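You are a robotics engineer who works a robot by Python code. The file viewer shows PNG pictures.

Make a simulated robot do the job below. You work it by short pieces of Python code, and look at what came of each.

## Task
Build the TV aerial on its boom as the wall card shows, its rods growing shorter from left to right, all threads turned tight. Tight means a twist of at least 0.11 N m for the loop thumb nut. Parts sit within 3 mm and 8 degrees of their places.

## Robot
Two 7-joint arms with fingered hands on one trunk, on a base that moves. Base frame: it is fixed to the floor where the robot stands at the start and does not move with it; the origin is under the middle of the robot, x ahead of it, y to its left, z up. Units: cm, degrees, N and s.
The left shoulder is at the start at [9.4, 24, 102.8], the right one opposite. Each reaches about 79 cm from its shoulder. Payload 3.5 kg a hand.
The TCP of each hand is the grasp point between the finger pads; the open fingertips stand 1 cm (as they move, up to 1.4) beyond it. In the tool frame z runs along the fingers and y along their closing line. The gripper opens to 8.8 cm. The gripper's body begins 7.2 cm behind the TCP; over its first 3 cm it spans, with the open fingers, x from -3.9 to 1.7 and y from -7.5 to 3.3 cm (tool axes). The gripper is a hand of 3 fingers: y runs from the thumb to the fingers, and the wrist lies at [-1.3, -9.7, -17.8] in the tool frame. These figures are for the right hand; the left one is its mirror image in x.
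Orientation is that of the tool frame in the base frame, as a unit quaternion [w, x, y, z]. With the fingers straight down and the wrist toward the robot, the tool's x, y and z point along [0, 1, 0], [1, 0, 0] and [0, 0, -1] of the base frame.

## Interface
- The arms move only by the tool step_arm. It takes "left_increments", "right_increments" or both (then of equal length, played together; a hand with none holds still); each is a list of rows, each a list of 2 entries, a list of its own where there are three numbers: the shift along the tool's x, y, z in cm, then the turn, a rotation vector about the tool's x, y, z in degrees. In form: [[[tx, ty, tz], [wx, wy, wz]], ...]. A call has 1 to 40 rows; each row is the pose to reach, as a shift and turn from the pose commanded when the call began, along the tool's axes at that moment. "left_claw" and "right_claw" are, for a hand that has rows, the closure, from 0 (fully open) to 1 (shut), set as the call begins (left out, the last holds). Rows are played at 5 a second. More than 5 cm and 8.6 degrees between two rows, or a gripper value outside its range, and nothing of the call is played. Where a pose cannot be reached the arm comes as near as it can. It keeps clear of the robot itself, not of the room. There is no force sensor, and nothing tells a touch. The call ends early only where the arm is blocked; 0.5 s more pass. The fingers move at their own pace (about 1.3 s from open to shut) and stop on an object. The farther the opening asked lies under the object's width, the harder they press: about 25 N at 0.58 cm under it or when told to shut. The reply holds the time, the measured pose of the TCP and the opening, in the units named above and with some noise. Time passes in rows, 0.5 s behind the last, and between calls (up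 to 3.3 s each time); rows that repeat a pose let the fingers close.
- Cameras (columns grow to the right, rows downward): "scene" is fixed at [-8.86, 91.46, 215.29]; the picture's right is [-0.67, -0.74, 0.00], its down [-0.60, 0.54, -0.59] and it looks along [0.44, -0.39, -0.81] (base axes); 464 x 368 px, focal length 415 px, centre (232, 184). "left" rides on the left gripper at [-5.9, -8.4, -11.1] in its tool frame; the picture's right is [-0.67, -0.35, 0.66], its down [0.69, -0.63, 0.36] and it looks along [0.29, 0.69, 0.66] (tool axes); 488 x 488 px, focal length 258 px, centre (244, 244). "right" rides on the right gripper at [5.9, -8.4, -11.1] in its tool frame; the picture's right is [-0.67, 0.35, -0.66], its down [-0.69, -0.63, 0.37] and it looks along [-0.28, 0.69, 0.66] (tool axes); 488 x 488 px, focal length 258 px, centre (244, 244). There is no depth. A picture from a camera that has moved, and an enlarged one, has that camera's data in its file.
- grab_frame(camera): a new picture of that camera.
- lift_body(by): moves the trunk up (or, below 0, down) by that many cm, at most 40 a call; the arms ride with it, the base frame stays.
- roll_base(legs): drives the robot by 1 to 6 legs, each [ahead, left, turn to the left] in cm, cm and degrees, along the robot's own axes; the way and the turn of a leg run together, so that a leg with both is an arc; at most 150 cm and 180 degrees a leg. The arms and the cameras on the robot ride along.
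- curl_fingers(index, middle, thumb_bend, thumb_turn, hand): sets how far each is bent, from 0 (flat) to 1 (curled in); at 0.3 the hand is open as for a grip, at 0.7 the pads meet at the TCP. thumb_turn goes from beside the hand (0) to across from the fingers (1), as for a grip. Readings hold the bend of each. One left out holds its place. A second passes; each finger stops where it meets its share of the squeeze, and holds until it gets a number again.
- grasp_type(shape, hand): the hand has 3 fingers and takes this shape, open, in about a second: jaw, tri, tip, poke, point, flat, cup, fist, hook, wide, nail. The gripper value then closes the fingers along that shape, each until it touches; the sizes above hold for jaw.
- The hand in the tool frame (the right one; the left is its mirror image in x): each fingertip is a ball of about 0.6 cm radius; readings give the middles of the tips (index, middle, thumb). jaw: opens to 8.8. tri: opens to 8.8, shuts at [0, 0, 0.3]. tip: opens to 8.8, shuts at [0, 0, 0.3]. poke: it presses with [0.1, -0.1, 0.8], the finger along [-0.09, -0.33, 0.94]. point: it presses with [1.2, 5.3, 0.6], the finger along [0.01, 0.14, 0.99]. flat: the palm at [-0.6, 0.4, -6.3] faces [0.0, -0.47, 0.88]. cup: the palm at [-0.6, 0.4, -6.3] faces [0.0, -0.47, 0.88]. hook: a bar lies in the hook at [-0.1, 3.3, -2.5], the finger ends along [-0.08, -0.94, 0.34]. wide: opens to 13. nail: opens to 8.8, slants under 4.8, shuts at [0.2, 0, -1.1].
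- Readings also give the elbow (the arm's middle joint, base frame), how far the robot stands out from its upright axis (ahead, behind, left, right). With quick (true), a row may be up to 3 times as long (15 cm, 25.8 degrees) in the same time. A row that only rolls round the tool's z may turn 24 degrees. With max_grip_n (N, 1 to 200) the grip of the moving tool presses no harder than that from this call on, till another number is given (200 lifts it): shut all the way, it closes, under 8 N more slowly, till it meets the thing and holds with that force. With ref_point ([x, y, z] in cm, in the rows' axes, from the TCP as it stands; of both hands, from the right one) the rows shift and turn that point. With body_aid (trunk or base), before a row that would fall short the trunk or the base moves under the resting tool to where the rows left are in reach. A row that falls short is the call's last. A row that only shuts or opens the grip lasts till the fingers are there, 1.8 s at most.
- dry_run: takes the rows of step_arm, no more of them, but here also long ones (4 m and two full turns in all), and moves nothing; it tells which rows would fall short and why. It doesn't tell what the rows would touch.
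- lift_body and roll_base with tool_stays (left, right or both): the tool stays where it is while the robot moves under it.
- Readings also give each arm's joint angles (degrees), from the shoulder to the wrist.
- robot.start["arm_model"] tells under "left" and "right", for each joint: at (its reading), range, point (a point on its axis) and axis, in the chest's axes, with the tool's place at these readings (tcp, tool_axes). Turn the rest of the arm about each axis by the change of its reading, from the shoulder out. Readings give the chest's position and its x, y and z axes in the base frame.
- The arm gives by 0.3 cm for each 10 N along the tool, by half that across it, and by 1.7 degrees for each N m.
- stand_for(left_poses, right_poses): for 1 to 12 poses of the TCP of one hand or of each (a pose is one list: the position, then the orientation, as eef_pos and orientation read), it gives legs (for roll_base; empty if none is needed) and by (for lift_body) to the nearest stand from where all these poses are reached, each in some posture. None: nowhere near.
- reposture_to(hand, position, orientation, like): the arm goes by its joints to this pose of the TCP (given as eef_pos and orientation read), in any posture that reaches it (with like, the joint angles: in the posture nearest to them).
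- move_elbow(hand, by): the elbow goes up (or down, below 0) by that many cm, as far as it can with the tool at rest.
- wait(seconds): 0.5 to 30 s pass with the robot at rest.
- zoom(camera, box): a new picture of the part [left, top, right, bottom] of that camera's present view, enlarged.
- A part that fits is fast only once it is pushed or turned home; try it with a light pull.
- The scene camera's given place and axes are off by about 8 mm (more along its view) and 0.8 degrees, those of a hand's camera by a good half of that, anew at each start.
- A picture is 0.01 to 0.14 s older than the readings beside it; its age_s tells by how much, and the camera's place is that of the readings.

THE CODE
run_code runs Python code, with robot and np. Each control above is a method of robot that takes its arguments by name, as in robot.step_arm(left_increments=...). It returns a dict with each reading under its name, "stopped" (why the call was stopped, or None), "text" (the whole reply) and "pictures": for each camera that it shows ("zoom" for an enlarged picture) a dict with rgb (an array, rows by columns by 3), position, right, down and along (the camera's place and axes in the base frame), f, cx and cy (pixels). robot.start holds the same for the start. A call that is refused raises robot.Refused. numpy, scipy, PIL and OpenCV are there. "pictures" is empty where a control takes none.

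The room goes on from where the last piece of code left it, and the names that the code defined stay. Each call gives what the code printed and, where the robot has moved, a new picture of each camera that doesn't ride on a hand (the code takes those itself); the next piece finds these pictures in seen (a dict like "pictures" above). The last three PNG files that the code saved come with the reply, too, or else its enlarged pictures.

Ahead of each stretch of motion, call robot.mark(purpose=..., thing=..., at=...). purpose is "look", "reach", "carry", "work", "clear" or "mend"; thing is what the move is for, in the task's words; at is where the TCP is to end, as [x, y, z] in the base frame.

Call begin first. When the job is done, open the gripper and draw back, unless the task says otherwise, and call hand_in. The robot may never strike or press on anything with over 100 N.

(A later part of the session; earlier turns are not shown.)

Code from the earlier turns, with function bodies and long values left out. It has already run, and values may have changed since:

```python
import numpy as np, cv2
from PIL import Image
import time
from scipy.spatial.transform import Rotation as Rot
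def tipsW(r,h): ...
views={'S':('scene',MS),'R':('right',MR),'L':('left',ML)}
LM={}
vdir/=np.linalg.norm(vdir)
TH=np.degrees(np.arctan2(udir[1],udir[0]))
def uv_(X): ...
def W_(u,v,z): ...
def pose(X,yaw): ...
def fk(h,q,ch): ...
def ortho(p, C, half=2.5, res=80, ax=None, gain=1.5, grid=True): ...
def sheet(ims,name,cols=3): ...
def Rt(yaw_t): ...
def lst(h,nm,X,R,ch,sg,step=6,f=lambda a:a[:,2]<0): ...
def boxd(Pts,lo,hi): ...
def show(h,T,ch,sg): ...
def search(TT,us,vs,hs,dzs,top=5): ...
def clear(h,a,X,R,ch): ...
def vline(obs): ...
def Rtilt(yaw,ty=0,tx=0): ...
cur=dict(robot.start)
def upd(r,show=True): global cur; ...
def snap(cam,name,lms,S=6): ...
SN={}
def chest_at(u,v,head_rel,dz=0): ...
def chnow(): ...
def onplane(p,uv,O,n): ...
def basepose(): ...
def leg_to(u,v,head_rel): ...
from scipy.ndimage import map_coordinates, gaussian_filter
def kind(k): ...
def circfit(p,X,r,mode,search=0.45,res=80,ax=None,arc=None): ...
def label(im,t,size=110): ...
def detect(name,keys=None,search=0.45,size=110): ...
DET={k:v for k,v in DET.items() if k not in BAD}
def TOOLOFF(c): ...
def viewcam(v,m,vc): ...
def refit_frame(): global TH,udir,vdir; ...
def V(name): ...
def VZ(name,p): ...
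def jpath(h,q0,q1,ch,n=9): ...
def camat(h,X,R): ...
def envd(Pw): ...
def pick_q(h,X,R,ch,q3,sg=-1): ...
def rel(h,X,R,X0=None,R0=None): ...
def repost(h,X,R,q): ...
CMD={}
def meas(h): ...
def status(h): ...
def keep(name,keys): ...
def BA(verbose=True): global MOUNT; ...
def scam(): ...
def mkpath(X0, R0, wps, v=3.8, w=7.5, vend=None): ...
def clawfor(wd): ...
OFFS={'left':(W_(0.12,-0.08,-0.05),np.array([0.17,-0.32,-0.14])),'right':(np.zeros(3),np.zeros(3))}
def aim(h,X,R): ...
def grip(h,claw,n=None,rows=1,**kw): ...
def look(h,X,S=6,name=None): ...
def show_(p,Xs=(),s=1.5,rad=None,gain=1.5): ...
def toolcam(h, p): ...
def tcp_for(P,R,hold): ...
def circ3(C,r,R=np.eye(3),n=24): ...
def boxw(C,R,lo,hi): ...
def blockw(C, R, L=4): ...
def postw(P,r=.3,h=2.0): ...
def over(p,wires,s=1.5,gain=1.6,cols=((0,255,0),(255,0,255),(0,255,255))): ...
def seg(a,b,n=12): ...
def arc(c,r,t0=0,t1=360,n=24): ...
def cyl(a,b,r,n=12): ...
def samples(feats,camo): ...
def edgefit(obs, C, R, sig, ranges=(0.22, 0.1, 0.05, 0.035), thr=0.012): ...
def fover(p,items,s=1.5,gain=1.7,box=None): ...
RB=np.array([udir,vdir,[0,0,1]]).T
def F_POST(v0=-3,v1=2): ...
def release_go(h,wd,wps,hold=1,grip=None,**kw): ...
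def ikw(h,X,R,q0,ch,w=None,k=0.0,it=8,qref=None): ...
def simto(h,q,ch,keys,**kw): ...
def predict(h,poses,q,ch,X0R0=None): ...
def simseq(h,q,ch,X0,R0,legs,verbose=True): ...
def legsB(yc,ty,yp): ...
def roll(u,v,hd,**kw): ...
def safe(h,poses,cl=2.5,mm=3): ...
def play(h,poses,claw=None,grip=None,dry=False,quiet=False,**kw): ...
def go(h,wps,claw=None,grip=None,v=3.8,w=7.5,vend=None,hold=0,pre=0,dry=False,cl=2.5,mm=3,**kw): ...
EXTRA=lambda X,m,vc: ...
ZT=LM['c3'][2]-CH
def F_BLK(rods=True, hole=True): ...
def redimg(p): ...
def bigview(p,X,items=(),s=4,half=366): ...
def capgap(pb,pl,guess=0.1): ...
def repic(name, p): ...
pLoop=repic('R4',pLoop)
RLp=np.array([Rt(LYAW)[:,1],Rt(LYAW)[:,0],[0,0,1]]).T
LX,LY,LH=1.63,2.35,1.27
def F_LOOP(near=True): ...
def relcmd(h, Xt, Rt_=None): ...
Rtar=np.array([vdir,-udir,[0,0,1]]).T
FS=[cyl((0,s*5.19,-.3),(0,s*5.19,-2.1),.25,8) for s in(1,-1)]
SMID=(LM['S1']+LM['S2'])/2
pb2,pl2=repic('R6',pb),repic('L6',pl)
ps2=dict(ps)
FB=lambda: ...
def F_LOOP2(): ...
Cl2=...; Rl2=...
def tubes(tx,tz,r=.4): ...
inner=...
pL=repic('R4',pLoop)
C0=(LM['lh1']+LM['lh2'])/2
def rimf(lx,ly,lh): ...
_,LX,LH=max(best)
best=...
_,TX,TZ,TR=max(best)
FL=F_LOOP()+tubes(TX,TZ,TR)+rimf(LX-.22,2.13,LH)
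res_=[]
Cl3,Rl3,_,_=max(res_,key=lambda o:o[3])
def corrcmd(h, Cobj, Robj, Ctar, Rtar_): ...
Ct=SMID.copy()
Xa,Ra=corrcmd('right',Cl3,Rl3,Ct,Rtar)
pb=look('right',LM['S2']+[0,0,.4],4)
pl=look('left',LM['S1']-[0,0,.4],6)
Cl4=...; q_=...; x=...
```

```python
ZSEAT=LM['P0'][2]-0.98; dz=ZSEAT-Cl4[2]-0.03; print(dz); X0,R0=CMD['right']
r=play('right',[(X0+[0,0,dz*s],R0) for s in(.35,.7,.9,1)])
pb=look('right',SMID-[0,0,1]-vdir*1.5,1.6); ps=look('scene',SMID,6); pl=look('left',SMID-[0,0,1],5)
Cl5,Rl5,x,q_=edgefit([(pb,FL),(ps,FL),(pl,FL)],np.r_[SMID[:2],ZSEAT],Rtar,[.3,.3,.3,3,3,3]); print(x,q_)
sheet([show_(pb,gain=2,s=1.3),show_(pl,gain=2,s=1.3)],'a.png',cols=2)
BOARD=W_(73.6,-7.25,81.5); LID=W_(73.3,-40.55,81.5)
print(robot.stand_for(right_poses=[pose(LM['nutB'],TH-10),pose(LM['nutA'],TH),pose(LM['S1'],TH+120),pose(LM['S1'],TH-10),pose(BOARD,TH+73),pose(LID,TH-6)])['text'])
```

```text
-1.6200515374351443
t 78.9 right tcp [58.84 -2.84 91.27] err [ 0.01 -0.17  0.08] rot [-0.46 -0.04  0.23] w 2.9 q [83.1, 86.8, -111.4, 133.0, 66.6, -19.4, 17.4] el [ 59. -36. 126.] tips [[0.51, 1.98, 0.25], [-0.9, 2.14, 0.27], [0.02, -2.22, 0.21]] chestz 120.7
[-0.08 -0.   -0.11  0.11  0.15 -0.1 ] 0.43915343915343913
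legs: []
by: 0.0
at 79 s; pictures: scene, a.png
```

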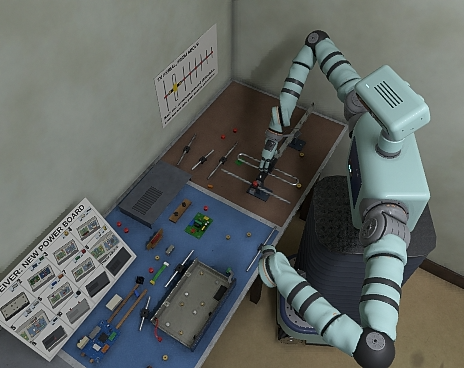

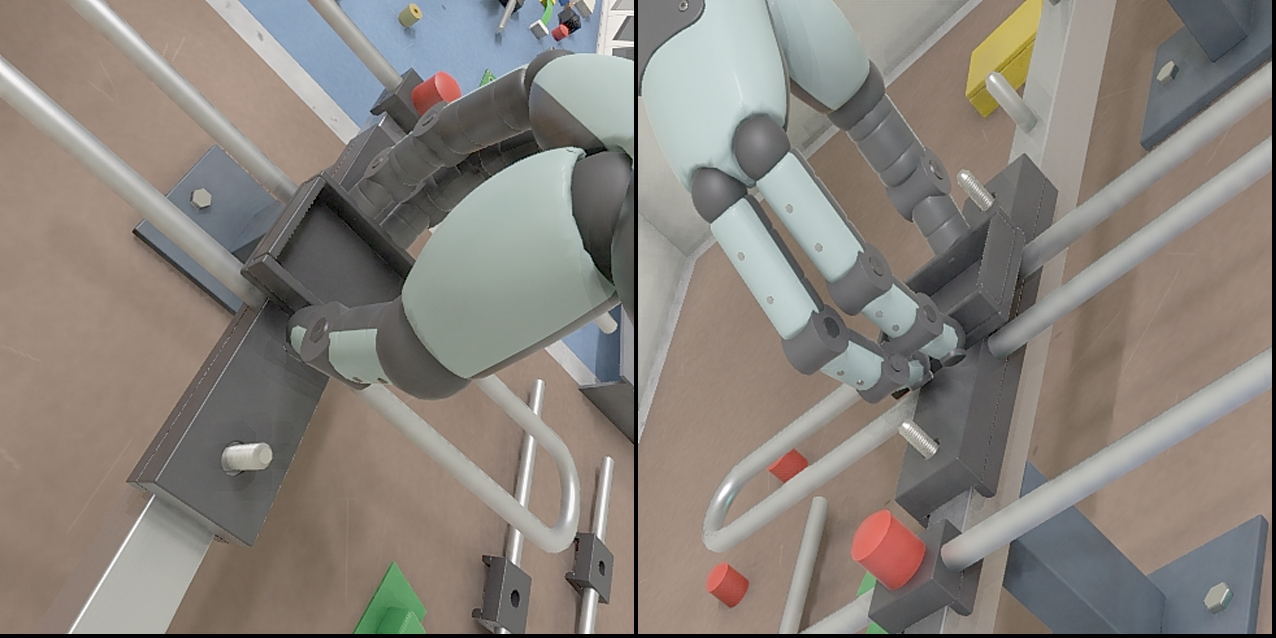

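```python
LOOPT=Cl5.copy(); LOOPT[2]=ZSEAT-0.03
def platecl(X,R,ch,h='right'):
    s=-1 if h=='left' else 1
    P=np.array([X+R@np.array([-1.3*s,-9.7,-17.8]),X+R@np.array([5.9*s,-8.4,-11.1])]); C=(P-ch[0])@ch[1]
    return (boxd(C,(-20,-16,-70),(21,16,-24))-[6.5,2.5]).min()
def legsC(y0=120,y1=-10,yb=-10,ya=0,ns=2):
    nB,nA=LM['nutB'],LM['nutA']; up=np.array([0,0,1.]); L=[('nutB',[(nB+14*up,Rt(yb),4),(nB,Rt(yb),0)]),('S1',[(nB+13*up,Rt(yb),4),(LM['S1']+4*up,Rt(y0),2),(LM['S1'],Rt(y0),0)])]
    for i in range(ns): L+=[('turn',[(LM['S1'],Rt(y1),0)])]+([('back',[(LM['S1'],Rt(y0),0)])] if i<ns-1 else [])
    L+=[('nutA',[(LM['S1']+5*up,Rt(y1),3),(nA+14*up,Rt(ya),4),(nA,Rt(ya),0)]),('S2',[(nA+13*up,Rt(ya),4),(LM['S2']+4*up,Rt(y0),2),(LM['S2'],Rt(y0),0)])]
    for i in range(ns): L+=[('turn',[(LM['S2'],Rt(y1),0)])]+([('back',[(LM['S2'],Rt(y0),0)])] if i<ns-1 else [])
    return L
def legsD():
    up=np.array([0,0,1.]); Rb=Rtilt(73,6); Rx=Rtilt(0,6)
    return [('board',[(LM['S2']+5*up,Rt(0),3),(BOARD+14*up,Rb,4),(BOARD,Rb,0)]),('box',[(BOARD+13*up,Rb,4),(LOOPT+6*up,Rx,2),(LOOPT+up,Rx,0)]),
     ('lid',[(LOOPT+6*up,Rx,3),(LID+14*up,Rt(-6),4),(LID,Rt(-6),0)]),('box',[(LID+13*up,Rt(-6),4),(LOOPT+6*up,Rt(0),2),(LOOPT+2*up,Rt(0),0)])]
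Xs,Rs=W_(56,-5,98),Rt(60)
def evalstand(u,v,hd,dz,q3,legs,verbose=False):
    ch=chest_at(u,v,hd,dz)
    try: q=pick_q('right',Xs,Rs,ch,q3)
    except ValueError: return None
    q,_,_,o=simseq('right',q,ch,Xs,Rs,legs,verbose)
    return 'm%.0f cl%.1f err%.1f dq%.0f q6 %.0f plate %.1f'%(o[:,7].min(),o[:,11].min(),o[:,12].max(),o[:,13].max(),np.abs(o[:,5]).min(),platecl(LM['nutB'],Rt(-10),ch))
t=time.time()
for stand in[(8,4,10,16),(8,8,15,12),(8,8,0,10),(9,6,5,8),(6,8,15,8)]:
    for q3 in(-110,-80,-55): print(stand,q3,evalstand(*stand,q3,legsC(ns=1)+legsD()))
print(time.time()-t)
```

```text
(8, 4, 10, 16) -110 m0 cl2.5 err120.1 dq58 q6 1 plate 2.2
(8, 4, 10, 16) -80 m0 cl1.2 err122.4 dq66 q6 12 plate 2.2
(8, 4, 10, 16) -55 m0 cl-10.9 err122.4 dq82 q6 9 plate 2.2
(8, 8, 15, 12) -110 m0 cl3.7 err42.1 dq83 q6 0 plate 5.9
(8, 8, 15, 12) -80 m0 cl5.4 err8.2 dq23 q6 17 plate 5.9
(8, 8, 15, 12) -55 m0 cl4.3 err7.3 dq24 q6 18 plate 5.9
(8, 8, 0, 10) -110 m0 cl2.5 err110.7 dq70 q6 2 plate 8.9
(8, 8, 0, 10) -80 m0 cl2.6 err111.9 dq66 q6 21 plate 8.9
(8, 8, 0, 10) -55 m0 cl-7.5 err112.6 dq69 q6 7 plate 8.9
(9, 6, 5, 8) -110 m0 cl0.9 err48.8 dq63 q6 1 plate 9.7
(9, 6, 5, 8) -80 m0 cl1.5 err5.5 dq23 q6 17 plate 9.7
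(9, 6, 5, 8) -55 m0 cl1.0 err5.0 dq16 q6 38 plate 9.7
(6, 8, 15, 8) -110 m0 cl2.1 err64.8 dq80 q6 5 plate 10.9
(6, 8, 15, 8) -80 m0 cl5.3 err9.1 dq23 q6 18 plate 10.9
(6, 8, 15, 8) -55 m0 cl4.3 err8.2 dq19 q6 24 plate 10.9
29.539472579956055
at 79 s; pictures: none, as the robot has not moved
```

```python
print(evalstand(9,8,15,12,-70,legsC(ns=2)+legsD(),True))
print(evalstand(11,6,5,8,-70,legsC(ns=2)+legsD(),True))
```

```text
nutB     n14 q [48, 71, -85, 144, 49, -113, 156] m0 cl7.8 err9.3 dq16 |q6|min 45 el [ 42. -34. 109.]
S1       n22 q [67, 63, -63, 93, 140, -80, -48] m0 cl8.2 err8.9 dq15 |q6|min 46 el [ 48. -28. 113.]
turn     n19 q [73, 59, -74, 124, 80, -114, 145] m17 cl13.8 err0.0 dq15 |q6|min 47 el [ 49. -26. 114.]
back     n19 q [69, 64, -66, 93, 141, -79, -49] m17 cl13.9 err0.0 dq15 |q6|min 46 el [ 48. -28. 113.]
turn     n19 q [75, 60, -77, 124, 80, -112, 145] m17 cl14.1 err0.0 dq15 |q6|min 45 el [ 49. -25. 115.]
nutA     n13 q [44, 102, -88, 130, 19, -49, 122] m0 cl5.6 err0.0 dq13 |q6|min 45 el [ 33. -41. 121.]
S2       n21 q [63, 77, -65, 95, 149, -83, -61] m4 cl5.6 err0.0 dq19 |q6|min 23 el [ 44. -34. 116.]
turn     n19 q [64, 80, -71, 132, 70, -97, 130] m12 cl8.4 err0.0 dq18 |q6|min 36 el [ 43. -35. 117.]
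back     n19 q [64, 78, -67, 95, 150, -81, -62] m12 cl8.4 err0.0 dq18 |q6|min 35 el [ 44. -34. 116.]
turn     n19 q [66, 80, -74, 132, 70, -96, 131] m11 cl8.6 err0.0 dq18 |q6|min 34 el [ 43. -34. 117.]
board    n16 q [59, 54, -59, 52, 136, -68, -45] m10 cl6.6 err0.0 dq17 |q6|min 50 el [ 47. -26. 107.]
box      n15 q [69, 77, -76, 131, 63, -84, 124] m11 cl8.1 err0.0 dq19 |q6|min 47 el [ 44. -33. 117.]
lid      n17 q [51, 84, -81, 62, 108, -21, 17] m11 cl6.7 err0.0 dq11 |q6|min 21 el [ 40. -37. 115.]
box      n16 q [74, 75, -79, 131, 70, -93, 125] m12 cl6.8 err0.0 dq13 |q6|min 23 el [ 46. -32. 118.]
m0 cl5.6 err9.3 dq19 q6 21 plate 5.4
nutB     n14 q [79, 58, -102, 144, 66, -120, 170] m0 cl5.9 err7.6 dq16 |q6|min 57 el [ 47. -33. 109.]
S1       n22 q [83, 52, -68, 92, 142, -82, -41] m0 cl7.1 err7.6 dq14 |q6|min 54 el [ 49. -29. 110.]
turn     n19 q [100, 48, -89, 121, 89, -107, 149] m19 cl12.1 err0.0 dq14 |q6|min 51 el [ 51. -25. 117.]
back     n19 q [84, 52, -70, 92, 143, -81, -42] m19 cl12.4 err0.0 dq14 |q6|min 51 el [ 49. -29. 111.]
turn     n19 q [102, 48, -91, 121, 89, -105, 149] m19 cl12.5 err0.0 dq15 |q6|min 49 el [ 51. -25. 118.]
nutA     n13 q [69, 97, -96, 138, 34, -58, 113] m0 cl1.2 err1.6 dq12 |q6|min 58 el [ 32. -45. 117.]
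S2       n21 q [87, 69, -80, 96, 153, -80, -57] m0 cl1.2 err0.7 dq13 |q6|min 41 el [ 45. -36. 115.]
turn     n19 q [101, 68, -97, 132, 79, -93, 138] m11 cl7.0 err0.0 dq17 |q6|min 37 el [ 46. -34. 120.]
back     n19 q [88, 69, -83, 96, 154, -79, -59] m10 cl7.0 err0.0 dq18 |q6|min 36 el [ 45. -36. 116.]
turn     n19 q [104, 68, -100, 132, 79, -91, 138] m11 cl7.2 err0.0 dq18 |q6|min 35 el [ 46. -34. 121.]
board    n16 q [77, 49, -75, 59, 140, -63, -39] m11 cl6.2 err0.0 dq18 |q6|min 48 el [ 49. -29. 107.]
box      n15 q [106, 64, -102, 130, 70, -78, 133] m13 cl7.7 err0.0 dq20 |q6|min 44 el [ 47. -32. 121.]
lid      n17 q [83, 82, -108, 74, 94, -22, 38] m13 cl3.8 err0.0 dq10 |q6|min 22 el [ 40. -41. 115.]
box      n16 q [111, 61, -104, 129, 77, -83, 132] m14 cl3.9 err0.0 dq11 |q6|min 25 el [ 47. -30. 123.]
m0 cl1.2 err7.6 dq20 q6 22 plate 8.9
at 79 s; pictures: none, as the robot has not moved
```

```python
t=time.time()
for stand in[(6,8,0,16),(4,8,10,16),(6,11,0,16),(9,10,-10,16),(4,5,5,16)]:
    for q3 in(-85,-60): print(stand,q3,evalstand(*stand,q3,legsC(ns=1,y1=-10,ya=-10)))
for stand in[(17.8,2,-10,2),(17.8,5,-10,2),(17.8,5,-15,2),(17.8,5,-5,5)]:
    for q3 in(-110,-85,-60): print(stand,q3,evalstand(*stand,q3,legsD()))
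print(time.time()-t)
```

```text
(6, 8, 0, 16) -85 m0 cl6.2 err7.5 dq30 q6 3 plate 6.2
(6, 8, 0, 16) -60 m12 cl3.6 err0.0 dq17 q6 39 plate 6.2
(4, 8, 10, 16) -85 m0 cl6.1 err24.4 dq28 q6 4 plate 6.2
(4, 8, 10, 16) -60 m7 cl4.6 err0.0 dq19 q6 34 plate 6.2
(6, 11, 0, 16) -85 m0 cl7.9 err22.2 dq31 q6 0 plate 6.5
(6, 11, 0, 16) -60 m10 cl5.9 err0.0 dq18 q6 37 plate 6.5
(9, 10, -10, 16) -85 m0 cl7.6 err4.2 dq31 q6 1 plate 5.9
(9, 10, -10, 16) -60 m13 cl4.8 err0.0 dq16 q6 43 plate 5.9
(4, 5, 5, 16) -85 m0 cl4.9 err8.2 dq27 q6 3 plate 7.0
(4, 5, 5, 16) -60 m13 cl2.2 err0.0 dq18 q6 36 plate 7.0
(17.8, 2, -10, 2) -110 m0 cl1.9 err1.2 dq25 q6 18 plate 12.9
(17.8, 2, -10, 2) -85 m10 cl-2.0 err0.0 dq18 q6 36 plate 12.9
(17.8, 2, -10, 2) -60 m10 cl-3.9 err0.0 dq15 q6 51 plate 12.9
(17.8, 5, -10, 2) -110 m0 cl3.6 err0.8 dq25 q6 14 plate 13.1
(17.8, 5, -10, 2) -85 m7 cl0.5 err0.0 dq18 q6 32 plate 13.1
(17.8, 5, -10, 2) -60 m8 cl-1.2 err0.0 dq15 q6 47 plate 13.1
(17.8, 5, -15, 2) -110 m0 cl4.7 err18.4 dq21 q6 0 plate 13.1
(17.8, 5, -15, 2) -85 m12 cl1.2 err0.0 dq18 q6 31 plate 13.1
(17.8, 5, -15, 2) -60 m12 cl-0.9 err0.0 dq15 q6 50 plate 13.1
(17.8, 5, -5, 5) -110 m0 cl2.8 err0.0 dq25 q6 17 plate 9.4
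(17.8, 5, -5, 5) -85 m3 cl0.3 err0.0 dq19 q6 30 plate 9.4
(17.8, 5, -5, 5) -60 m4 cl-0.8 err0.0 dq16 q6 42 plate 9.4
21.671303272247314
at 79 s; pictures: none, as the robot has not moved
```

```python
for stand in[(17.8,5,-10,16),(17.8,8,-10,16),(17.8,8,-5,16),(17.8,6,-12,10)]:
    for q3 in(-85,-60): print(stand,q3,evalstand(*stand,q3,legsD()))
# base move with the right tool staying
X0,R0=CMD['right']; q=np.array(cur['right_joint angles']); P,hd=basepose(); P=uv_(P)
for Xs_,Rs_ in[(W_(58.8,-2.8,98),Rt(90)),(W_(58,0,99),Rt(75))]:
    q1=predict('right',mkpath(X0,R0,[(Xs_,Rs_,0)]),q,chnow())[-1,:7]; print('up',q1.round(0))
    for s in np.linspace(0,1,21)[1:]:
        ch=chest_at(P[0]+(9-P[0])*s,P[1]+(10-P[1])*s,(hd-TH)+(-10-hd+TH)*s,16); q1=ikw('right',Xs_,Rs_,q1,ch)
        if round(s*20)%5==0: print(q1.round(0),uv_(fk('right',q1,ch)[2][3]).round(0))
    q2=pick_q('right',Xs_,Rs_,ch,-60); print('want',q2.round(0),uv_(fk('right',q2,ch)[2][3]).round(0))
    _=simseq('right',q1,ch,Xs_,Rs_,legsC(ns=1,y1=-10,ya=-10))
```

```text
(17.8, 5, -10, 16) -85 m0 cl-9.2 err120.8 dq62 q6 14 plate -1.9
(17.8, 5, -10, 16) -60 m0 cl-8.6 err121.1 dq50 q6 10 plate -1.9
(17.8, 8, -10, 16) -85 m0 cl-6.4 err119.3 dq88 q6 13 plate -1.6
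(17.8, 8, -10, 16) -60 m0 cl-6.5 err123.7 dq61 q6 11 plate -1.6
(17.8, 8, -5, 16) -85 m13 cl4.1 err0.0 dq22 q6 22 plate -2.1
(17.8, 8, -5, 16) -60 m13 cl3.3 err0.0 dq17 q6 35 plate -2.1
(17.8, 6, -12, 10) -85 m13 cl2.4 err0.0 dq20 q6 28 plate 3.7
(17.8, 6, -12, 10) -60 m13 cl1.0 err0.0 dq16 q6 44 plate 3.7
up [  99.   93. -115.  137.   92.  -27.    4.]
[  97.   82. -110.  124.  117.  -29.  -21.] [ 51. -36. 130.]
[  93.   70. -101.  111.  132.  -38.  -34.] [ 47. -35. 128.]
[ 91.  57. -95.  94. 142. -49. -43.] [ 42. -32. 126.]
[ 91.  41. -91.  74. 151. -63. -49.] [ 37. -28. 123.]
want [ 73.  36. -59.  74. 129. -83. -32.] [ 36. -28. 115.]
nutB     n18 q [128, -16, -147, 123, 164, 53, 24] m0 cl8.5 err18.9 dq17 |q6|min 0 el [ 35.   3. 129.]
S1       n22 q [87, 17, -91, 42, 164, -90, -74] m0 cl8.3 err17.6 dq14 |q6|min 3 el [ 40. -17. 118.]
turn     n19 q [144, -19, -147, 97, 164, 8, 58] m0 cl5.4 err16.0 dq15 |q6|min 2 el [ 30.   7. 134.]
nutA     n13 q [103, 40, -147, 104, 164, 41, -33] m0 cl5.9 err20.3 dq13 |q6|min 5 el [ 37. -27. 128.]
S2       n22 q [83, 30, -89, 47, 164, -96, -77] m0 cl12.1 err14.4 dq9 |q6|min 1 el [ 39. -24. 118.]
turn     n19 q [137, 0, -147, 107, 164, 23, 25] m0 cl11.1 err18.7 dq12 |q6|min 1 el [ 34.  -2. 137.]
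up [  89.   89. -100.  143.   66.  -40.   53.]
[  94.   80. -102.  131.   82.  -33.   30.] [ 52. -35. 129.]
[  95.   69. -101.  118.  102.  -33.    7.] [ 47. -34. 129.]
[ 92.  57. -94. 103. 119. -40. -11.] [ 42. -32. 126.]
[ 91.  43. -88.  86. 131. -50. -24.] [ 37. -29. 124.]
want [ 73.  38. -61.  85. 115. -72. -11.] [ 36. -29. 115.]
nutB     n16 q [79, 42, -112, 117, 45, -83, 144] m13 cl13.2 err0.0 dq23 |q6|min 25 el [ 35. -31. 117.]
S1       n22 q [104, 7, -147, 42, -4, 84, 33] m0 cl13.0 err2.1 dq24 |q6|min 8 el [ 40. -11. 123.]
turn     n19 q [108, 22, -117, 93, 74, -62, 131] m0 cl16.2 err0.0 dq11 |q6|min 2 el [ 40. -17. 128.]
nutA     n13 q [85, 58, -123, 104, 31, -46, 127] m19 cl9.6 err0.0 dq7 |q6|min 46 el [ 31. -36. 122.]
S2       n22 q [101, 21, -141, 46, -17, 87, 27] m1 cl9.6 err0.0 dq9 |q6|min 1 el [ 40. -18. 124.]
turn     n19 q [106, 37, -123, 101, 63, -54, 128] m6 cl18.4 err0.0 dq9 |q6|min 1 el [ 38. -24. 130.]
at 79 s; pictures: none, as the robot has not moved
```

```python
X0,R0=CMD['right']
robot.mark(purpose='clear',thing='loop',at=(X0+[0,0,7]).tolist())
r=go('right',[(X0+[0,0,3.5],R0,2),(X0+W_(1.5,1.5,7),R0)],claw=clawfor(4.6),pre=1,v=2.6)
ps=look('scene',SMID,6); pb=look('right',SMID-[0,0,1],2.0)
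Cl5,Rl5,x,q_=edgefit([(pb,FL),(ps,FL)],np.r_[SMID[:2],ZSEAT],Rtar,[.3,.3,.3,3,3,3]); print('loop',x,q_)
# elbow along the base's arc
P,hd=basepose(); lg=leg_to(9,10,-10); E=Rot.from_euler('z',-hd,degrees=True).apply(np.array(cur['right_elbow'])-P); vm=[]
for s in np.linspace(0,1,11)[1:]:
    th=np.radians(lg[2])*s; d=Rot.from_euler('z',np.radians(hd)+th/2).apply([lg[0]*s,lg[1]*s,0])*np.sinc(th/2/np.pi)
    vm.append(uv_(P+d+Rot.from_euler('z',np.radians(hd)+th).apply(E))[1])
print(np.round(vm,1)); assert min(vm)>-43.6
robot.mark(purpose='reach',thing='loop thumb nut',at=LM['nutB'].tolist())
r=roll(9,10,-10)
sheet([show_(pb,s=1,gain=2)],'a.png',cols=1)
```

```text
t 81.4 right tcp [60.27 -1.43 98.19] err [-0.06 -0.26  0.  ] rot [-0.34 -0.02  0.23] w 4.47 q [100.1, 90.1, -115.4, 134.0, 95.2, -25.3, 2.0] el [ 58. -36. 131.] tips [[0.48, 2.85, 0.43], [-0.84, 2.92, 0.25], [0.03, -3.07, 0.19]] chestz 120.8
loop [-0.07 -0.01 -0.06  0.03  0.31 -0.28] 0.5535714285714286
[-37.7 -39.3 -40.7 -41.9 -42.7 -43.3 -43.6 -43.7 -43.5 -43. ]
Traceback (most recent call last):
  File "code86", line 12, in <module>
    print(np.round(vm,1)); assert min(vm)>-43.6
                                  ^^^^^^^^^^^^^
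AssertionError
at 81 s; pictures: scene, 530_zoom.png, 532_zoom.png
```

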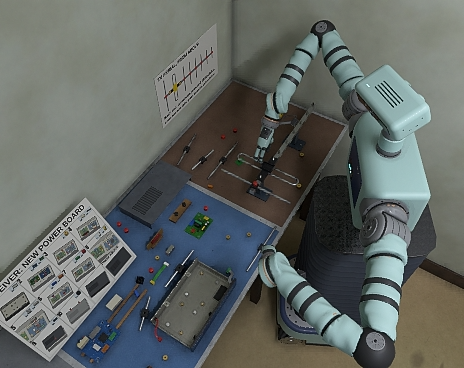

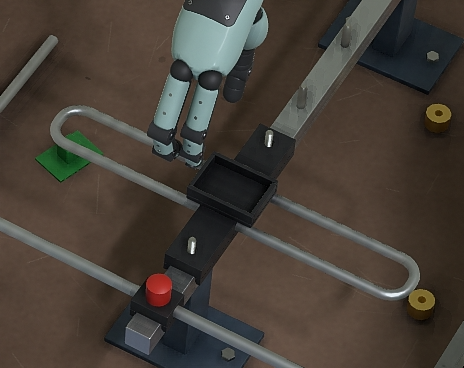

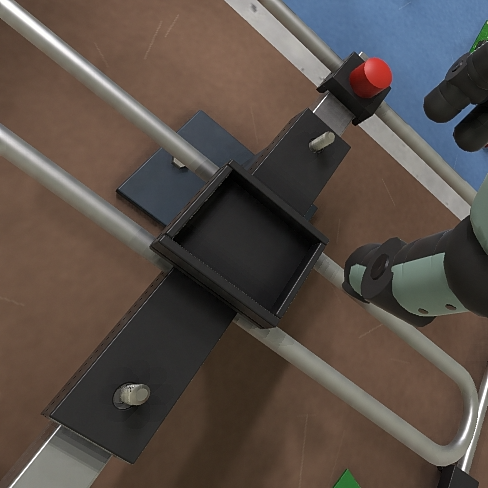

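```python
def arcmin(u,v,h_,pt):
    P,hd=basepose(); lg=leg_to(u,v,h_); E=Rot.from_euler('z',-hd,degrees=True).apply(np.array(pt)-P); vm=[]
    for s in np.linspace(0,1,11)[1:]:
        th=np.radians(lg[2])*s; d=Rot.from_euler('z',np.radians(hd)+th/2).apply([lg[0]*s,lg[1]*s,0])*np.sinc(th/2/np.pi)
        vm.append(uv_(P+d+Rot.from_euler('z',np.radians(hd)+th).apply(E)))
    return np.array(vm)
print(arcmin(9,11.5,-8,cur['right_elbow'])[:,1].min(),evalstand(9,11.5,-8,16,-60,legsC(ns=1,y1=-10,ya=-10)))
robot.mark(purpose='reach',thing='loop thumb nut',at=LM['nutB'].tolist())
r=roll(9,11.5,-8)
ch=chnow(); q=pick_q('right',Xs,Rs,ch,-60); _=simseq('right',q,ch,Xs,Rs,[('pre',[(LM['nutB']+[0,0,12],Rt(-10),0)])]+legsC(ns=1,y1=-10,ya=-10))
lst('right','pre',LM['nutB']+[0,0,12],Rt(-10),ch,-1)
```

```text
-42.06370203806546 m11 cl5.7 err0.0 dq16 q6 42 plate 5.7
leg [ -7.8  12.3 -35.5] -> [ 9.23 11.13  0.  ] -8.7 []
t 83.7 left tcp [ 46.14  30.06 100.03] err [ 0.12 -0.08 -0.05] rot [ 0.17 -0.32 -0.14] w 2.87 q [32.6, 91.7, -34.6, 129.7, 127.2, -60.0, -25.3] el [ 29.  62. 122.] tips [[-0.52, 2.06, 0.4], [0.94, 2.13, 0.37], [-0.01, -2.15, 0.25]] chestz 120.91
t 83.7 right tcp [ 41.79 -14.89  98.2 ] err [-0.03 -0.15  0.  ] rot [-0.   0.   0.1] w 4.47 q [100.0, 90.1, -115.4, 133.9, 95.5, -25.3, 1.7] el [ 19. -41. 131.] tips [[0.48, 2.85, 0.43], [-0.84, 2.92, 0.25], [0.03, -3.07, 0.19]] chestz 120.91
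pre      n11 q [57, 54, -68, 134, 67, -111, 125] m10 cl9.8 err0.0 dq13 |q6|min 62 el [ 29. -35. 112.]
nutB     n 6 q [46, 48, -77, 120, 41, -94, 119] m10 cl11.1 err0.0 dq7 |q6|min 94 el [ 27. -34. 106.]
S1       n22 q [75, 20, -63, 49, 140, -101, -60] m11 cl10.2 err0.0 dq13 |q6|min 58 el [ 40. -18. 113.]
turn     n19 q [72, 30, -75, 97, 65, -98, 117] m26 cl13.3 err0.0 dq14 |q6|min 51 el [ 38. -23. 112.]
nutA     n13 q [45, 65, -69, 105, 42, -60, 91] m24 cl5.3 err0.0 dq7 |q6|min 60 el [ 22. -39. 111.]
S2       n22 q [73, 32, -65, 52, 147, -106, -66] m15 cl5.3 err0.0 dq13 |q6|min 47 el [ 38. -25. 114.]
turn     n19 q [69, 47, -75, 105, 62, -87, 107] m19 cl12.2 err0.0 dq15 |q6|min 46 el [ 34. -31. 114.]
pre
    [126, 33, -143, 133, 47, -59, 170] m2 [37, -18, 138]
    [120, 40, -137, 133, 51, -65, 161] m10 [37, -22, 136]
    [114, 45, -130, 133, 55, -71, 155] m11 [36, -26, 134]
    [108, 49, -123, 134, 57, -76, 150] m10 [36, -28, 131]
    [102, 53, -117, 134, 59, -81, 146] m10 [35, -30, 129]
    [96, 55, -110, 134, 61, -85, 143] m10 [35, -32, 127]
    [90, 56, -104, 134, 62, -89, 140] m10 [34, -33, 125]
    [84, 57, -97, 134, 63, -93, 137] m10 [33, -34, 122]
    [78, 58, -90, 134, 64, -97, 134] m10 [32, -35, 120]
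    [72, 57, -84, 134, 65, -101, 132] m10 [32, -35, 118]
    [66, 56, -77, 134, 66, -105, 129] m10 [31, -35, 116]
    [60, 55, -71, 134, 66, -109, 127] m10 [30, -35, 113]
    [54, 53, -64, 134, 67, -113, 124] m10 [29, -35, 111]
    [48, 50, -57, 134, 67, -118, 121] m10 [27, -35, 108]
    [42, 46, -51, 133, 66, -122, 117] m11 [26, -34, 105]
    [36, 41, -44, 133, 65, -127, 112] m11 [25, -32, 102]
at 84 s; pictures: scene
```

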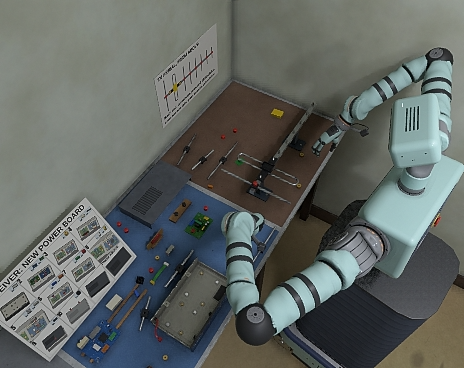

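```python
Xp,Rp=LM['nutB']+W_(0,-0.5,12),Rt(-10); qp=pick_q('right',Xp,Rp,chnow(),-66); jpath('right',cur['right_joint angles'],qp,chnow(),7)
r=upd(robot.grasp_type(shape='tip',hand='right'),False); status('right'); print(cur['right_bend'])
r=repost('right',Xp,Rp,qp)
snap('right','R7',['nutB','nutA','bolt2']); ims=detect('R7',size=160); print({k[1]:(uv_(v[1]),v[3]) for k,v in DET.items() if k[0]=='R7'})
pl=look('left',meas('right')[0]+[0,0,3],2.6)
sheet([views['R7'][1]['rgb'],show_(pl,tipsW(cur,'right'),s=1,rad=.55),np.vstack(ims)],'a.png',cols=3)
```

```text
0.00 tcp [ 42. -15.  98.] z [ 0.  0. -1.] elbow [ 19. -41. 131.] wrist [ 37. -24. 116.]
  0.17 tcp [ 40. -14.  96.] z [-0.2 -0.1 -1. ] elbow [ 22. -40. 129.] wrist [ 37. -21. 115.]
  0.33 tcp [ 39. -14.  94.] z [-0.2 -0.2 -1. ] elbow [ 25. -40. 126.] wrist [ 38. -18. 114.]
  0.50 tcp [ 40. -13.  93.] z [-0.3 -0.2 -0.9] elbow [ 27. -39. 123.] wrist [ 38. -15. 113.]
  0.67 tcp [ 42. -11.  92.] z [-0.2 -0.2 -1. ] elbow [ 28. -38. 120.] wrist [ 38. -12. 112.]
  0.83 tcp [ 44. -10.  92.] z [-0.1 -0.1 -1. ] elbow [ 29. -37. 116.] wrist [ 37. -10. 112.]
  1.00 tcp [47. -9. 94.] z [ 0. -0. -1.] elbow [ 29. -36. 112.] wrist [ 37.  -8. 111.]
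t 84.6 right tcp [ 41.77 -14.77  98.25] err [-0.05 -0.03  0.05] rot [-0.02 -0.11 -0.01] w 8.2 q [100.0, 90.1, -115.4, 134.0, 95.4, -25.3, 1.8] el [ 19. -41. 131.] tips [[0.12, 4.87, 0.2], [-0.75, -0.35, -3.62], [-0.05, -4.92, 0.15]] chestz 120.83
[0.31, 0.91, 0.35, 0.98]
t 87.3 right tcp [46.54 -8.63 93.6 ] err [ 0.03 -0.07 -0.02] rot [ 0.23  0.26 -0.21] w 8.21 q [55.4, 55.3, -65.8, 134.6, 65.9, -110.0, 123.6] el [ 28. -36. 112.] tips [[0.01, 4.92, 0.18], [-0.77, -0.31, -3.89], [0.04, -5.02, 0.05]] chestz 120.87
{'nutB': (array([-0.03,  0.05,  0.  ]), np.float64(1.0)), 'nutA': (array([0.11, 0.21, 0.  ]), np.float64(0.8055555555555556)), 'bolt2': (array([ 0.06, -0.08,  0.  ]), np.float64(0.9027777777777778))}
at 87 s; pictures: scene, a.png
```

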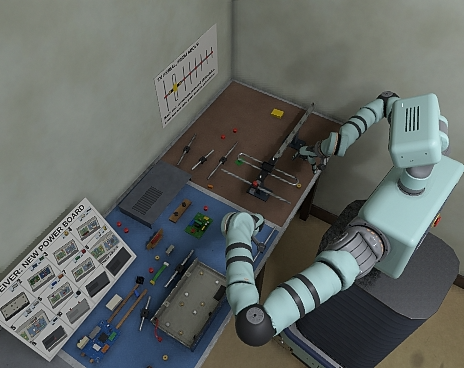

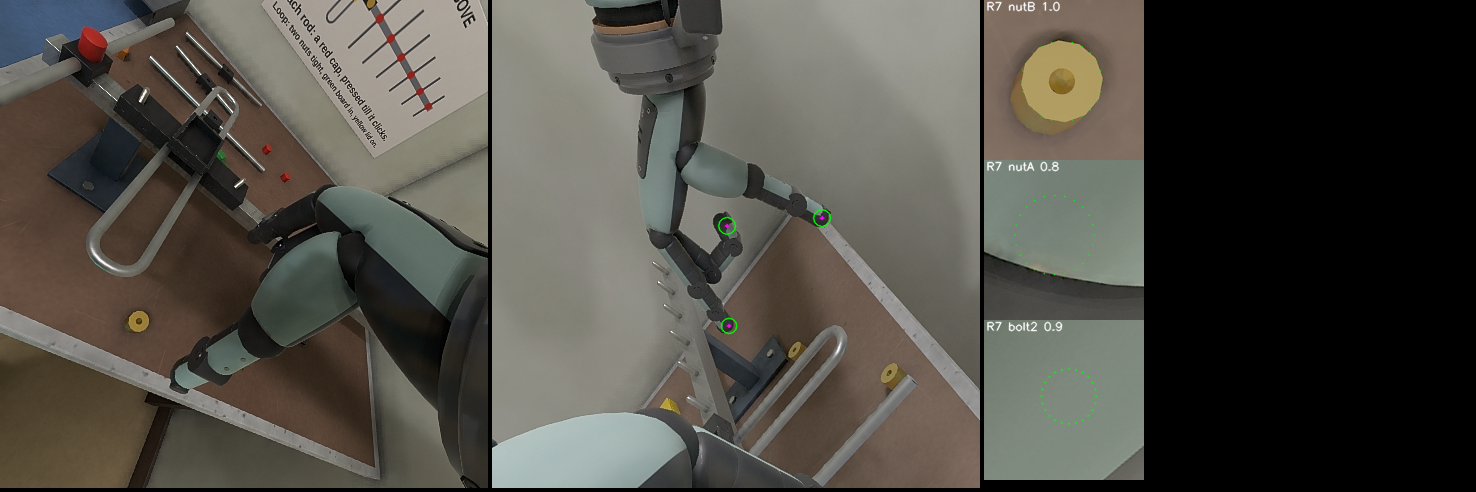

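```python
keep('R7',['nutB'])
NH=1.35; NR=0.875
def nutphase(p,C):
    im=ortho(p,C,1.3,100,gain=1,grid=False).astype(np.float32); g=gaussian_filter(np.log(im[...,0]+8),1.2)
    th=np.radians(np.arange(0,360,2.)); rr=np.arange(74,98,.25)[:,None]; v=map_coordinates(g,[129.5-rr*np.cos(th),129.5-rr*np.sin(th)],order=3)
    gr=-np.gradient(v,axis=0); r=rr[gr.argmax(0),0]/100; w=(gr.max(0)>0.3*np.percentile(gr.max(0),70))&(np.abs(r-np.median(r))<.05)
    A_=np.stack([np.ones_like(th),np.cos(th),np.sin(th),np.cos(12*th),np.sin(12*th)],1); c=np.linalg.lstsq(A_[w],r[w],rcond=None)[0]
    return np.degrees(np.arctan2(c[4],c[3]))/12,c[0],np.hypot(c[3],c[4])
def F_NUT(ph=None):
    f=[arc((0,0,0),.275,n=20),cyl((0,0,-.15),(0,0,-NH+.1),.86,6)]
    if ph is None: return f+[arc((0,0,0),.86,n=36),arc((0,0,-NH),.86,n=36)]
    a=np.radians(ph+30*np.arange(13)); P=np.stack([NR*np.cos(a),NR*np.sin(a),0*a],1)
    return f+[seg(P[i]+[0,0,z],P[i+1]+[0,0,z],3) for i in range(12) for z in(0,-NH)]
Yn=LM['nutB']+DET['R7','nutB'][1]; ph=nutphase(VZ('R7',SN['R7']['nutB']),Yn); print(ph)
yaw=(ph[0]+15+25)%30-25; print(yaw)
Rn=Rt(yaw); Xg=Yn-Rn[:,0]*0.05; Xg[2]=ZT+1.05
OFFS['right']=(W_(0,-0.12,0),np.array([0,0,0.]))
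r=go('right',[aim('right',Xg+W_(0,-.3,5),Rn)+(2,),aim('right',Xg,Rn)],claw=clawfor(3.0),v=2.6,grip=10)
pb=look('right',Yn-[0,0,.6],5); Y,R_r,ok,th=circfit(pb,Yn,0.275,'dark'); Xm,Rm=meas('right'); print((Y-Xm)@Rm,R_r,ok)
pl=look('left',Yn+[0,0,4],4)
sheet([show_(pb,tipsW(cur,'right'),rad=.55),show_(pl,tipsW(cur,'right'),rad=.55)],'a.png',cols=2)
```

```text
(np.float64(4.653237722221533), np.float64(0.8800138888888889), np.float64(0.01218047579418949))
-10.346762277778467
t 89.0 right tcp [46.43 -7.94 81.38] err [-0.04  0.    0.05] rot [ 0.32  0.02 -0.07] w 3.04 q [43.7, 47.4, -73.9, 119.8, 40.7, -95.0, 117.4] el [ 26. -34. 105.] tips [[0.04, 2.13, 0.24], [-0.77, -0.31, -3.89], [-0.06, -2.05, 0.33]] chestz 120.87
[ 0.02 -0.04 -0.24] 0.2823806259118197 0.9444444444444444
at 89 s; pictures: scene, a.png
```

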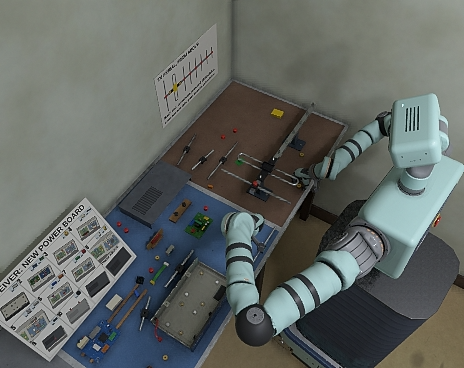

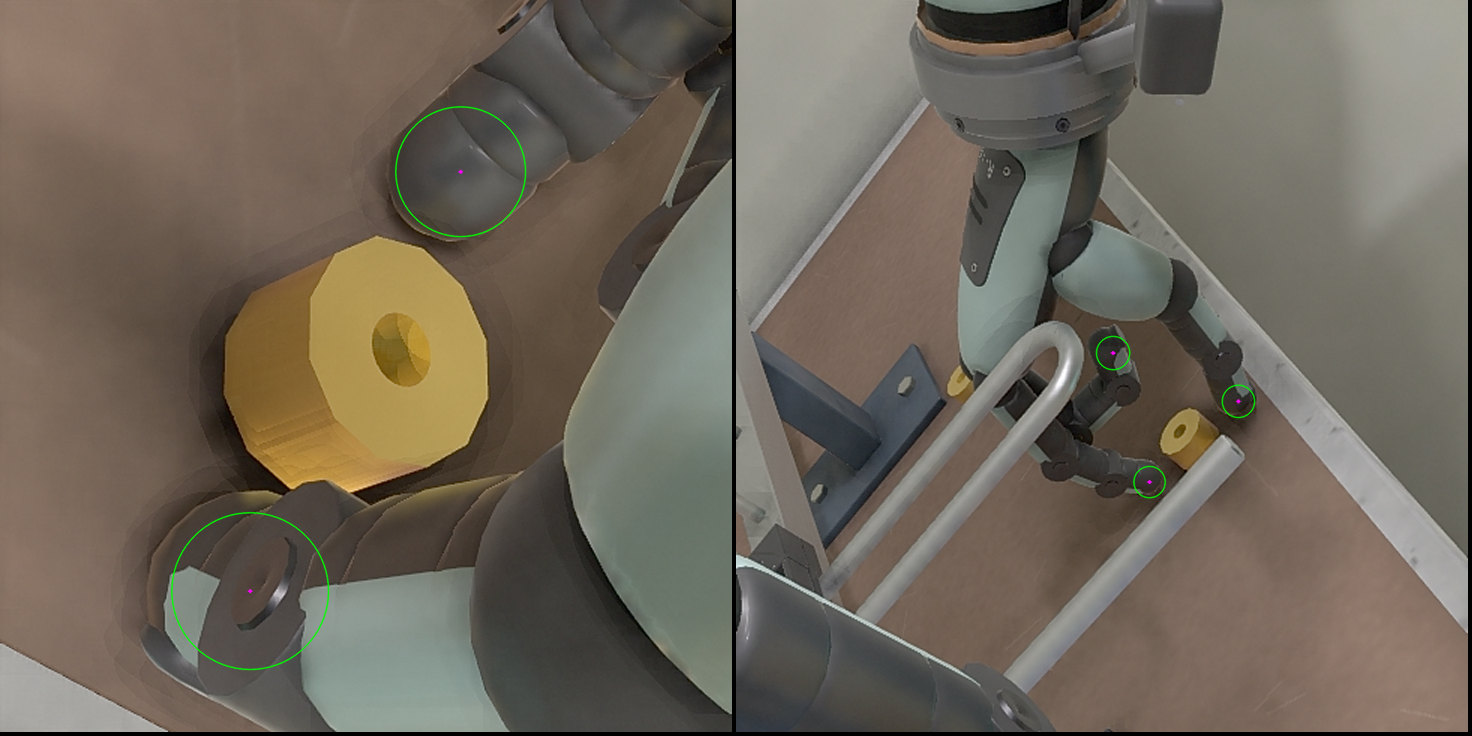

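```python
r=grip('right',1.0,10)
pb=look('right',Yn-[0,0,.6],6); Y,R_r,ok,th=circfit(pb,Yn,0.275,'dark')
FN=F_NUT(ph[0]); Cn,Rn_,x,q_=edgefit([(pb,FN)],Y,RB,[.1,.1,.02,4,4,6]); Xm,Rm=meas('right'); HOLD=(Cn-Xm)@Rm; HROT=Rm.T@Rn_; print(HOLD,x,q_)
sheet([fover(pb,[(FN,Cn,Rn_)])],'a.png',cols=1)
```

```text
t 90.3 right tcp [46.44 -7.96 81.38] err [-0.03 -0.02  0.05] rot [ 0.16  0.01 -0.07] w 1.39 q [43.7, 47.4, -73.9, 119.8, 40.7, -95.0, 117.4] el [ 26. -34. 105.] tips [[0.06, 1.17, 0.33], [-0.85, -0.28, -4.21], [-0.03, -1.23, 0.24]] chestz 120.87
[ 0.08 -0.06 -0.24] [-0.    0.   -0.    0.53 -1.21 -1.38] 0.7307692307692307
at 90 s; pictures: scene, a.png
```

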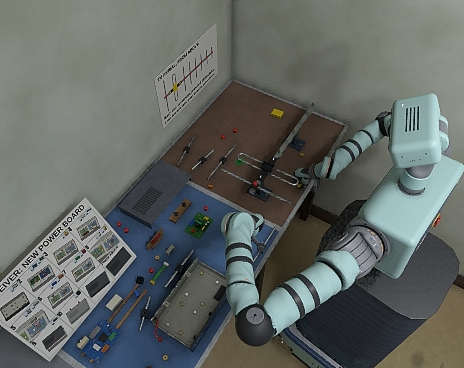

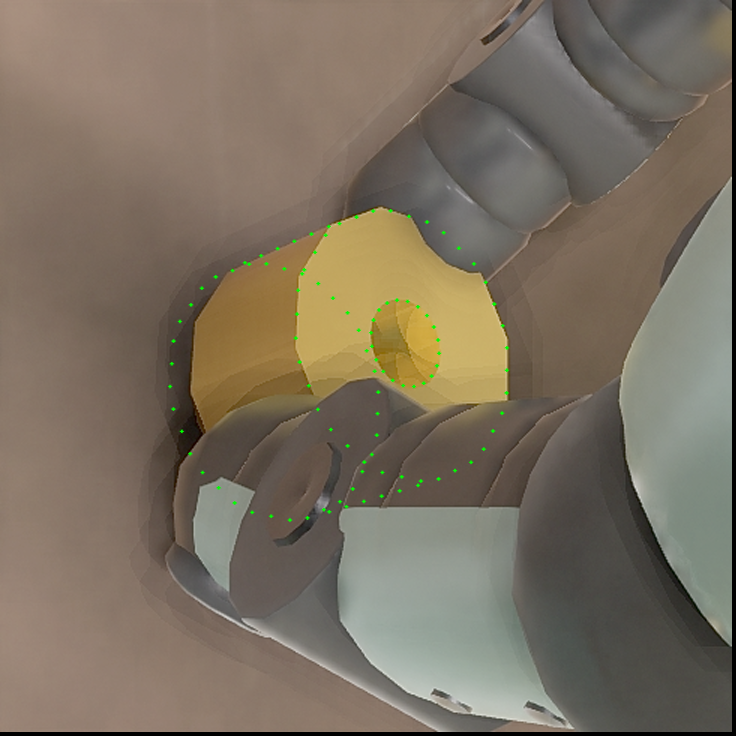

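```python
def yimg(p):
    a=np.asarray(p['rgb']).astype(np.float32); m=np.clip(((a[...,0]+a[...,1])/(2*a[...,2]+8)-1.35)/0.3,0,1)
    q=dict(p); q['rgb']=np.stack([20+m*200,20+m*a[...,0]*0.8,20+m*a[...,1]*.8],-1); return q
p7=VZ('R7',SN['R7']['nutB']); NR=0.89
for NH in(1.05,1.1,1.15,1.2,1.25,1.35):
    FN=F_NUT(ph[0]); print(NH,edgefit([(yimg(p7),FN)],Yn,RB,[.1,.1,.001,5,5,2])[2:],edgefit([(yimg(pb),FN)],Y,RB,[.1,.1,.001,5,5,4])[2:])
sheet([show_(p7,s=1.3),show_(yimg(pb),s=1.3)],'a.png',cols=2)
```

```text
1.05 (array([-0.01,  0.01,  0.  ,  0.83,  0.82,  0.07]), np.float64(0.5)) (array([-0.  ,  0.01,  0.  ,  1.75,  0.08, -0.98]), np.float64(0.5384615384615384))
1.1 (array([-0.01,  0.01,  0.  ,  0.25,  0.07,  0.1 ]), np.float64(0.6153846153846154)) (array([-0.  ,  0.  ,  0.  ,  1.1 , -0.57, -0.43]), np.float64(0.5865384615384616))
1.15 (array([-0.  ,  0.  ,  0.  , -0.53, -0.42,  0.01]), np.float64(0.6826923076923077)) (array([-0.  , -0.  , -0.  ,  0.63, -1.29, -0.51]), np.float64(0.5673076923076923))
1.2 (array([-0.  ,  0.  ,  0.  , -0.73, -1.29,  0.07]), np.float64(0.6923076923076923)) (array([ 0.  , -0.  , -0.  ,  0.75, -1.15, -0.26]), np.float64(0.5288461538461539))
1.25 (array([-0.  , -0.  ,  0.  , -1.73, -1.53, -0.06]), np.float64(0.7115384615384616)) (array([-0.  , -0.  , -0.  ,  0.51, -1.64, -0.83]), np.float64(0.5192307692307693))
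1.35 (array([ 0.  , -0.01,  0.  , -2.46, -2.55,  0.06]), np.float64(0.7019230769230769)) (array([-0.  , -0.  , -0.  ,  0.37, -1.58, -0.51]), np.float64(0.5288461538461539))
at 90 s; pictures: a.png
```

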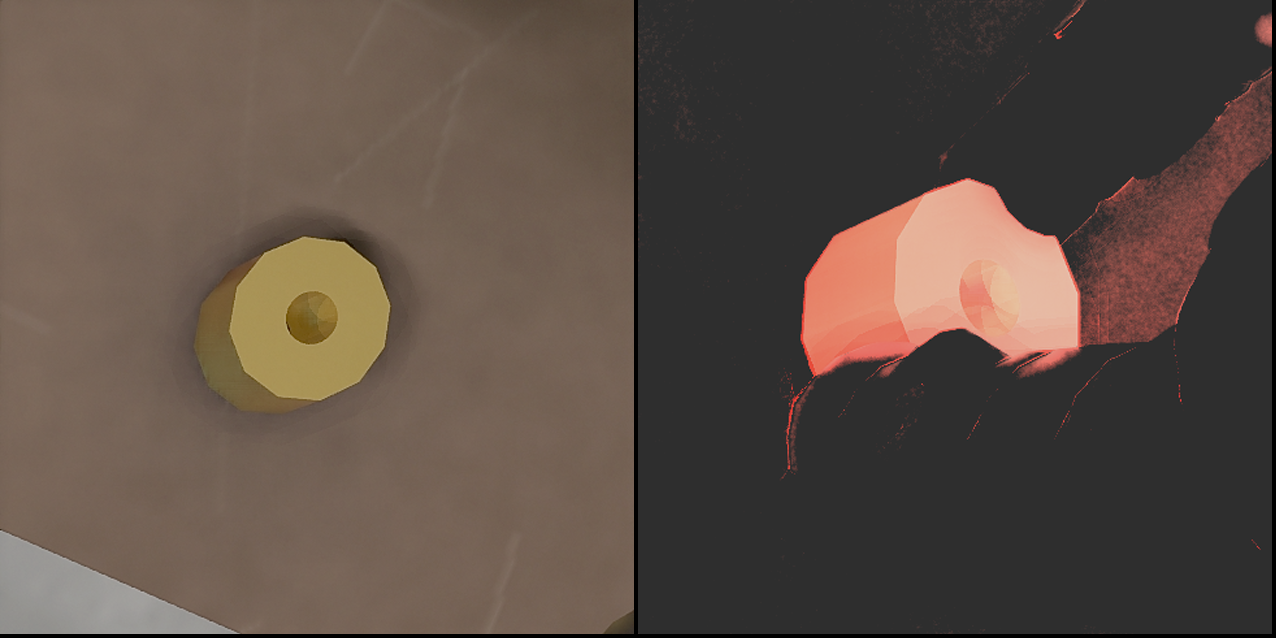

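```python
NH=1.11; NT=1.35; FN=F_NUT(ph[0])
Cn,Rn_,x,q_=edgefit([(yimg(pb),FN)],Y,RB,[.1,.1,.001,5,5,4]); HOLD=(Cn-Xm)@Rm; HROT=Rm.T@Rn_
X0,R0=CMD['right']; Rp=Rt(118); Xt=tcp_for(LM['S1']+[0,0,0.5+NT],Rp,HOLD)
wps=[(X0+W_(0,-.3,7),R0,2),(X0+W_(0.5,-.3,14.5),Rt(5),3.5),aim('right',Xt+[0,0,2.5],Rt(105))+(2,),aim('right',Xt,Rp)]
print(go('right',wps,dry=True))
robot.mark(purpose='carry',thing='loop thumb nut',at=(Xt-[0,0,1]).tolist())
r=go('right',wps)
Xm,Rm=meas('right'); Cn,Rn_=Xm+Rm@HOLD,Rm@HROT
pb=look('right',Cn-[0,0,1.6],4); pl=look('left',Cn-[0,0,1.3],6); ps=look('scene',Cn,6)
FST=[cyl((0,0,-.3),(0,0,-1.1),.235,8),arc((0,0,0),.135,n=10)]
sheet([fover(pb,[(FN,Cn,Rn_),(FST,LM['S1'],RB)],gain=1.8),bigview(pl,Cn-[0,0,1.3],[(FN,Cn,Rn_),(FST,LM['S1'],RB)],s=3)],'a.png',cols=2); Image.fromarray(bigview(ps,Cn,s=4,half=250)).save('b.png')
```

```text
(21, 'pred q [75, 22, -61, 53, 139, -101, -56] m11 cl9.4 dq13 el[ 39. -19. 113.]', 'every row is in reach')
t 95.1 right tcp [58.84  2.78 93.03] err [-0.1   0.2  -0.01] rot [ 0.09 -0.21 -0.12] w 1.31 q [74.3, 22.7, -60.2, 55.5, 137.8, -100.6, -54.5] el [ 39. -20. 113.] tips [[0.06, 1.17, 0.33], [-0.74, -0.25, -4.84], [0.2, -1.07, 0.24]] chestz 120.74
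at 95 s; pictures: scene, a.png, b.png
```

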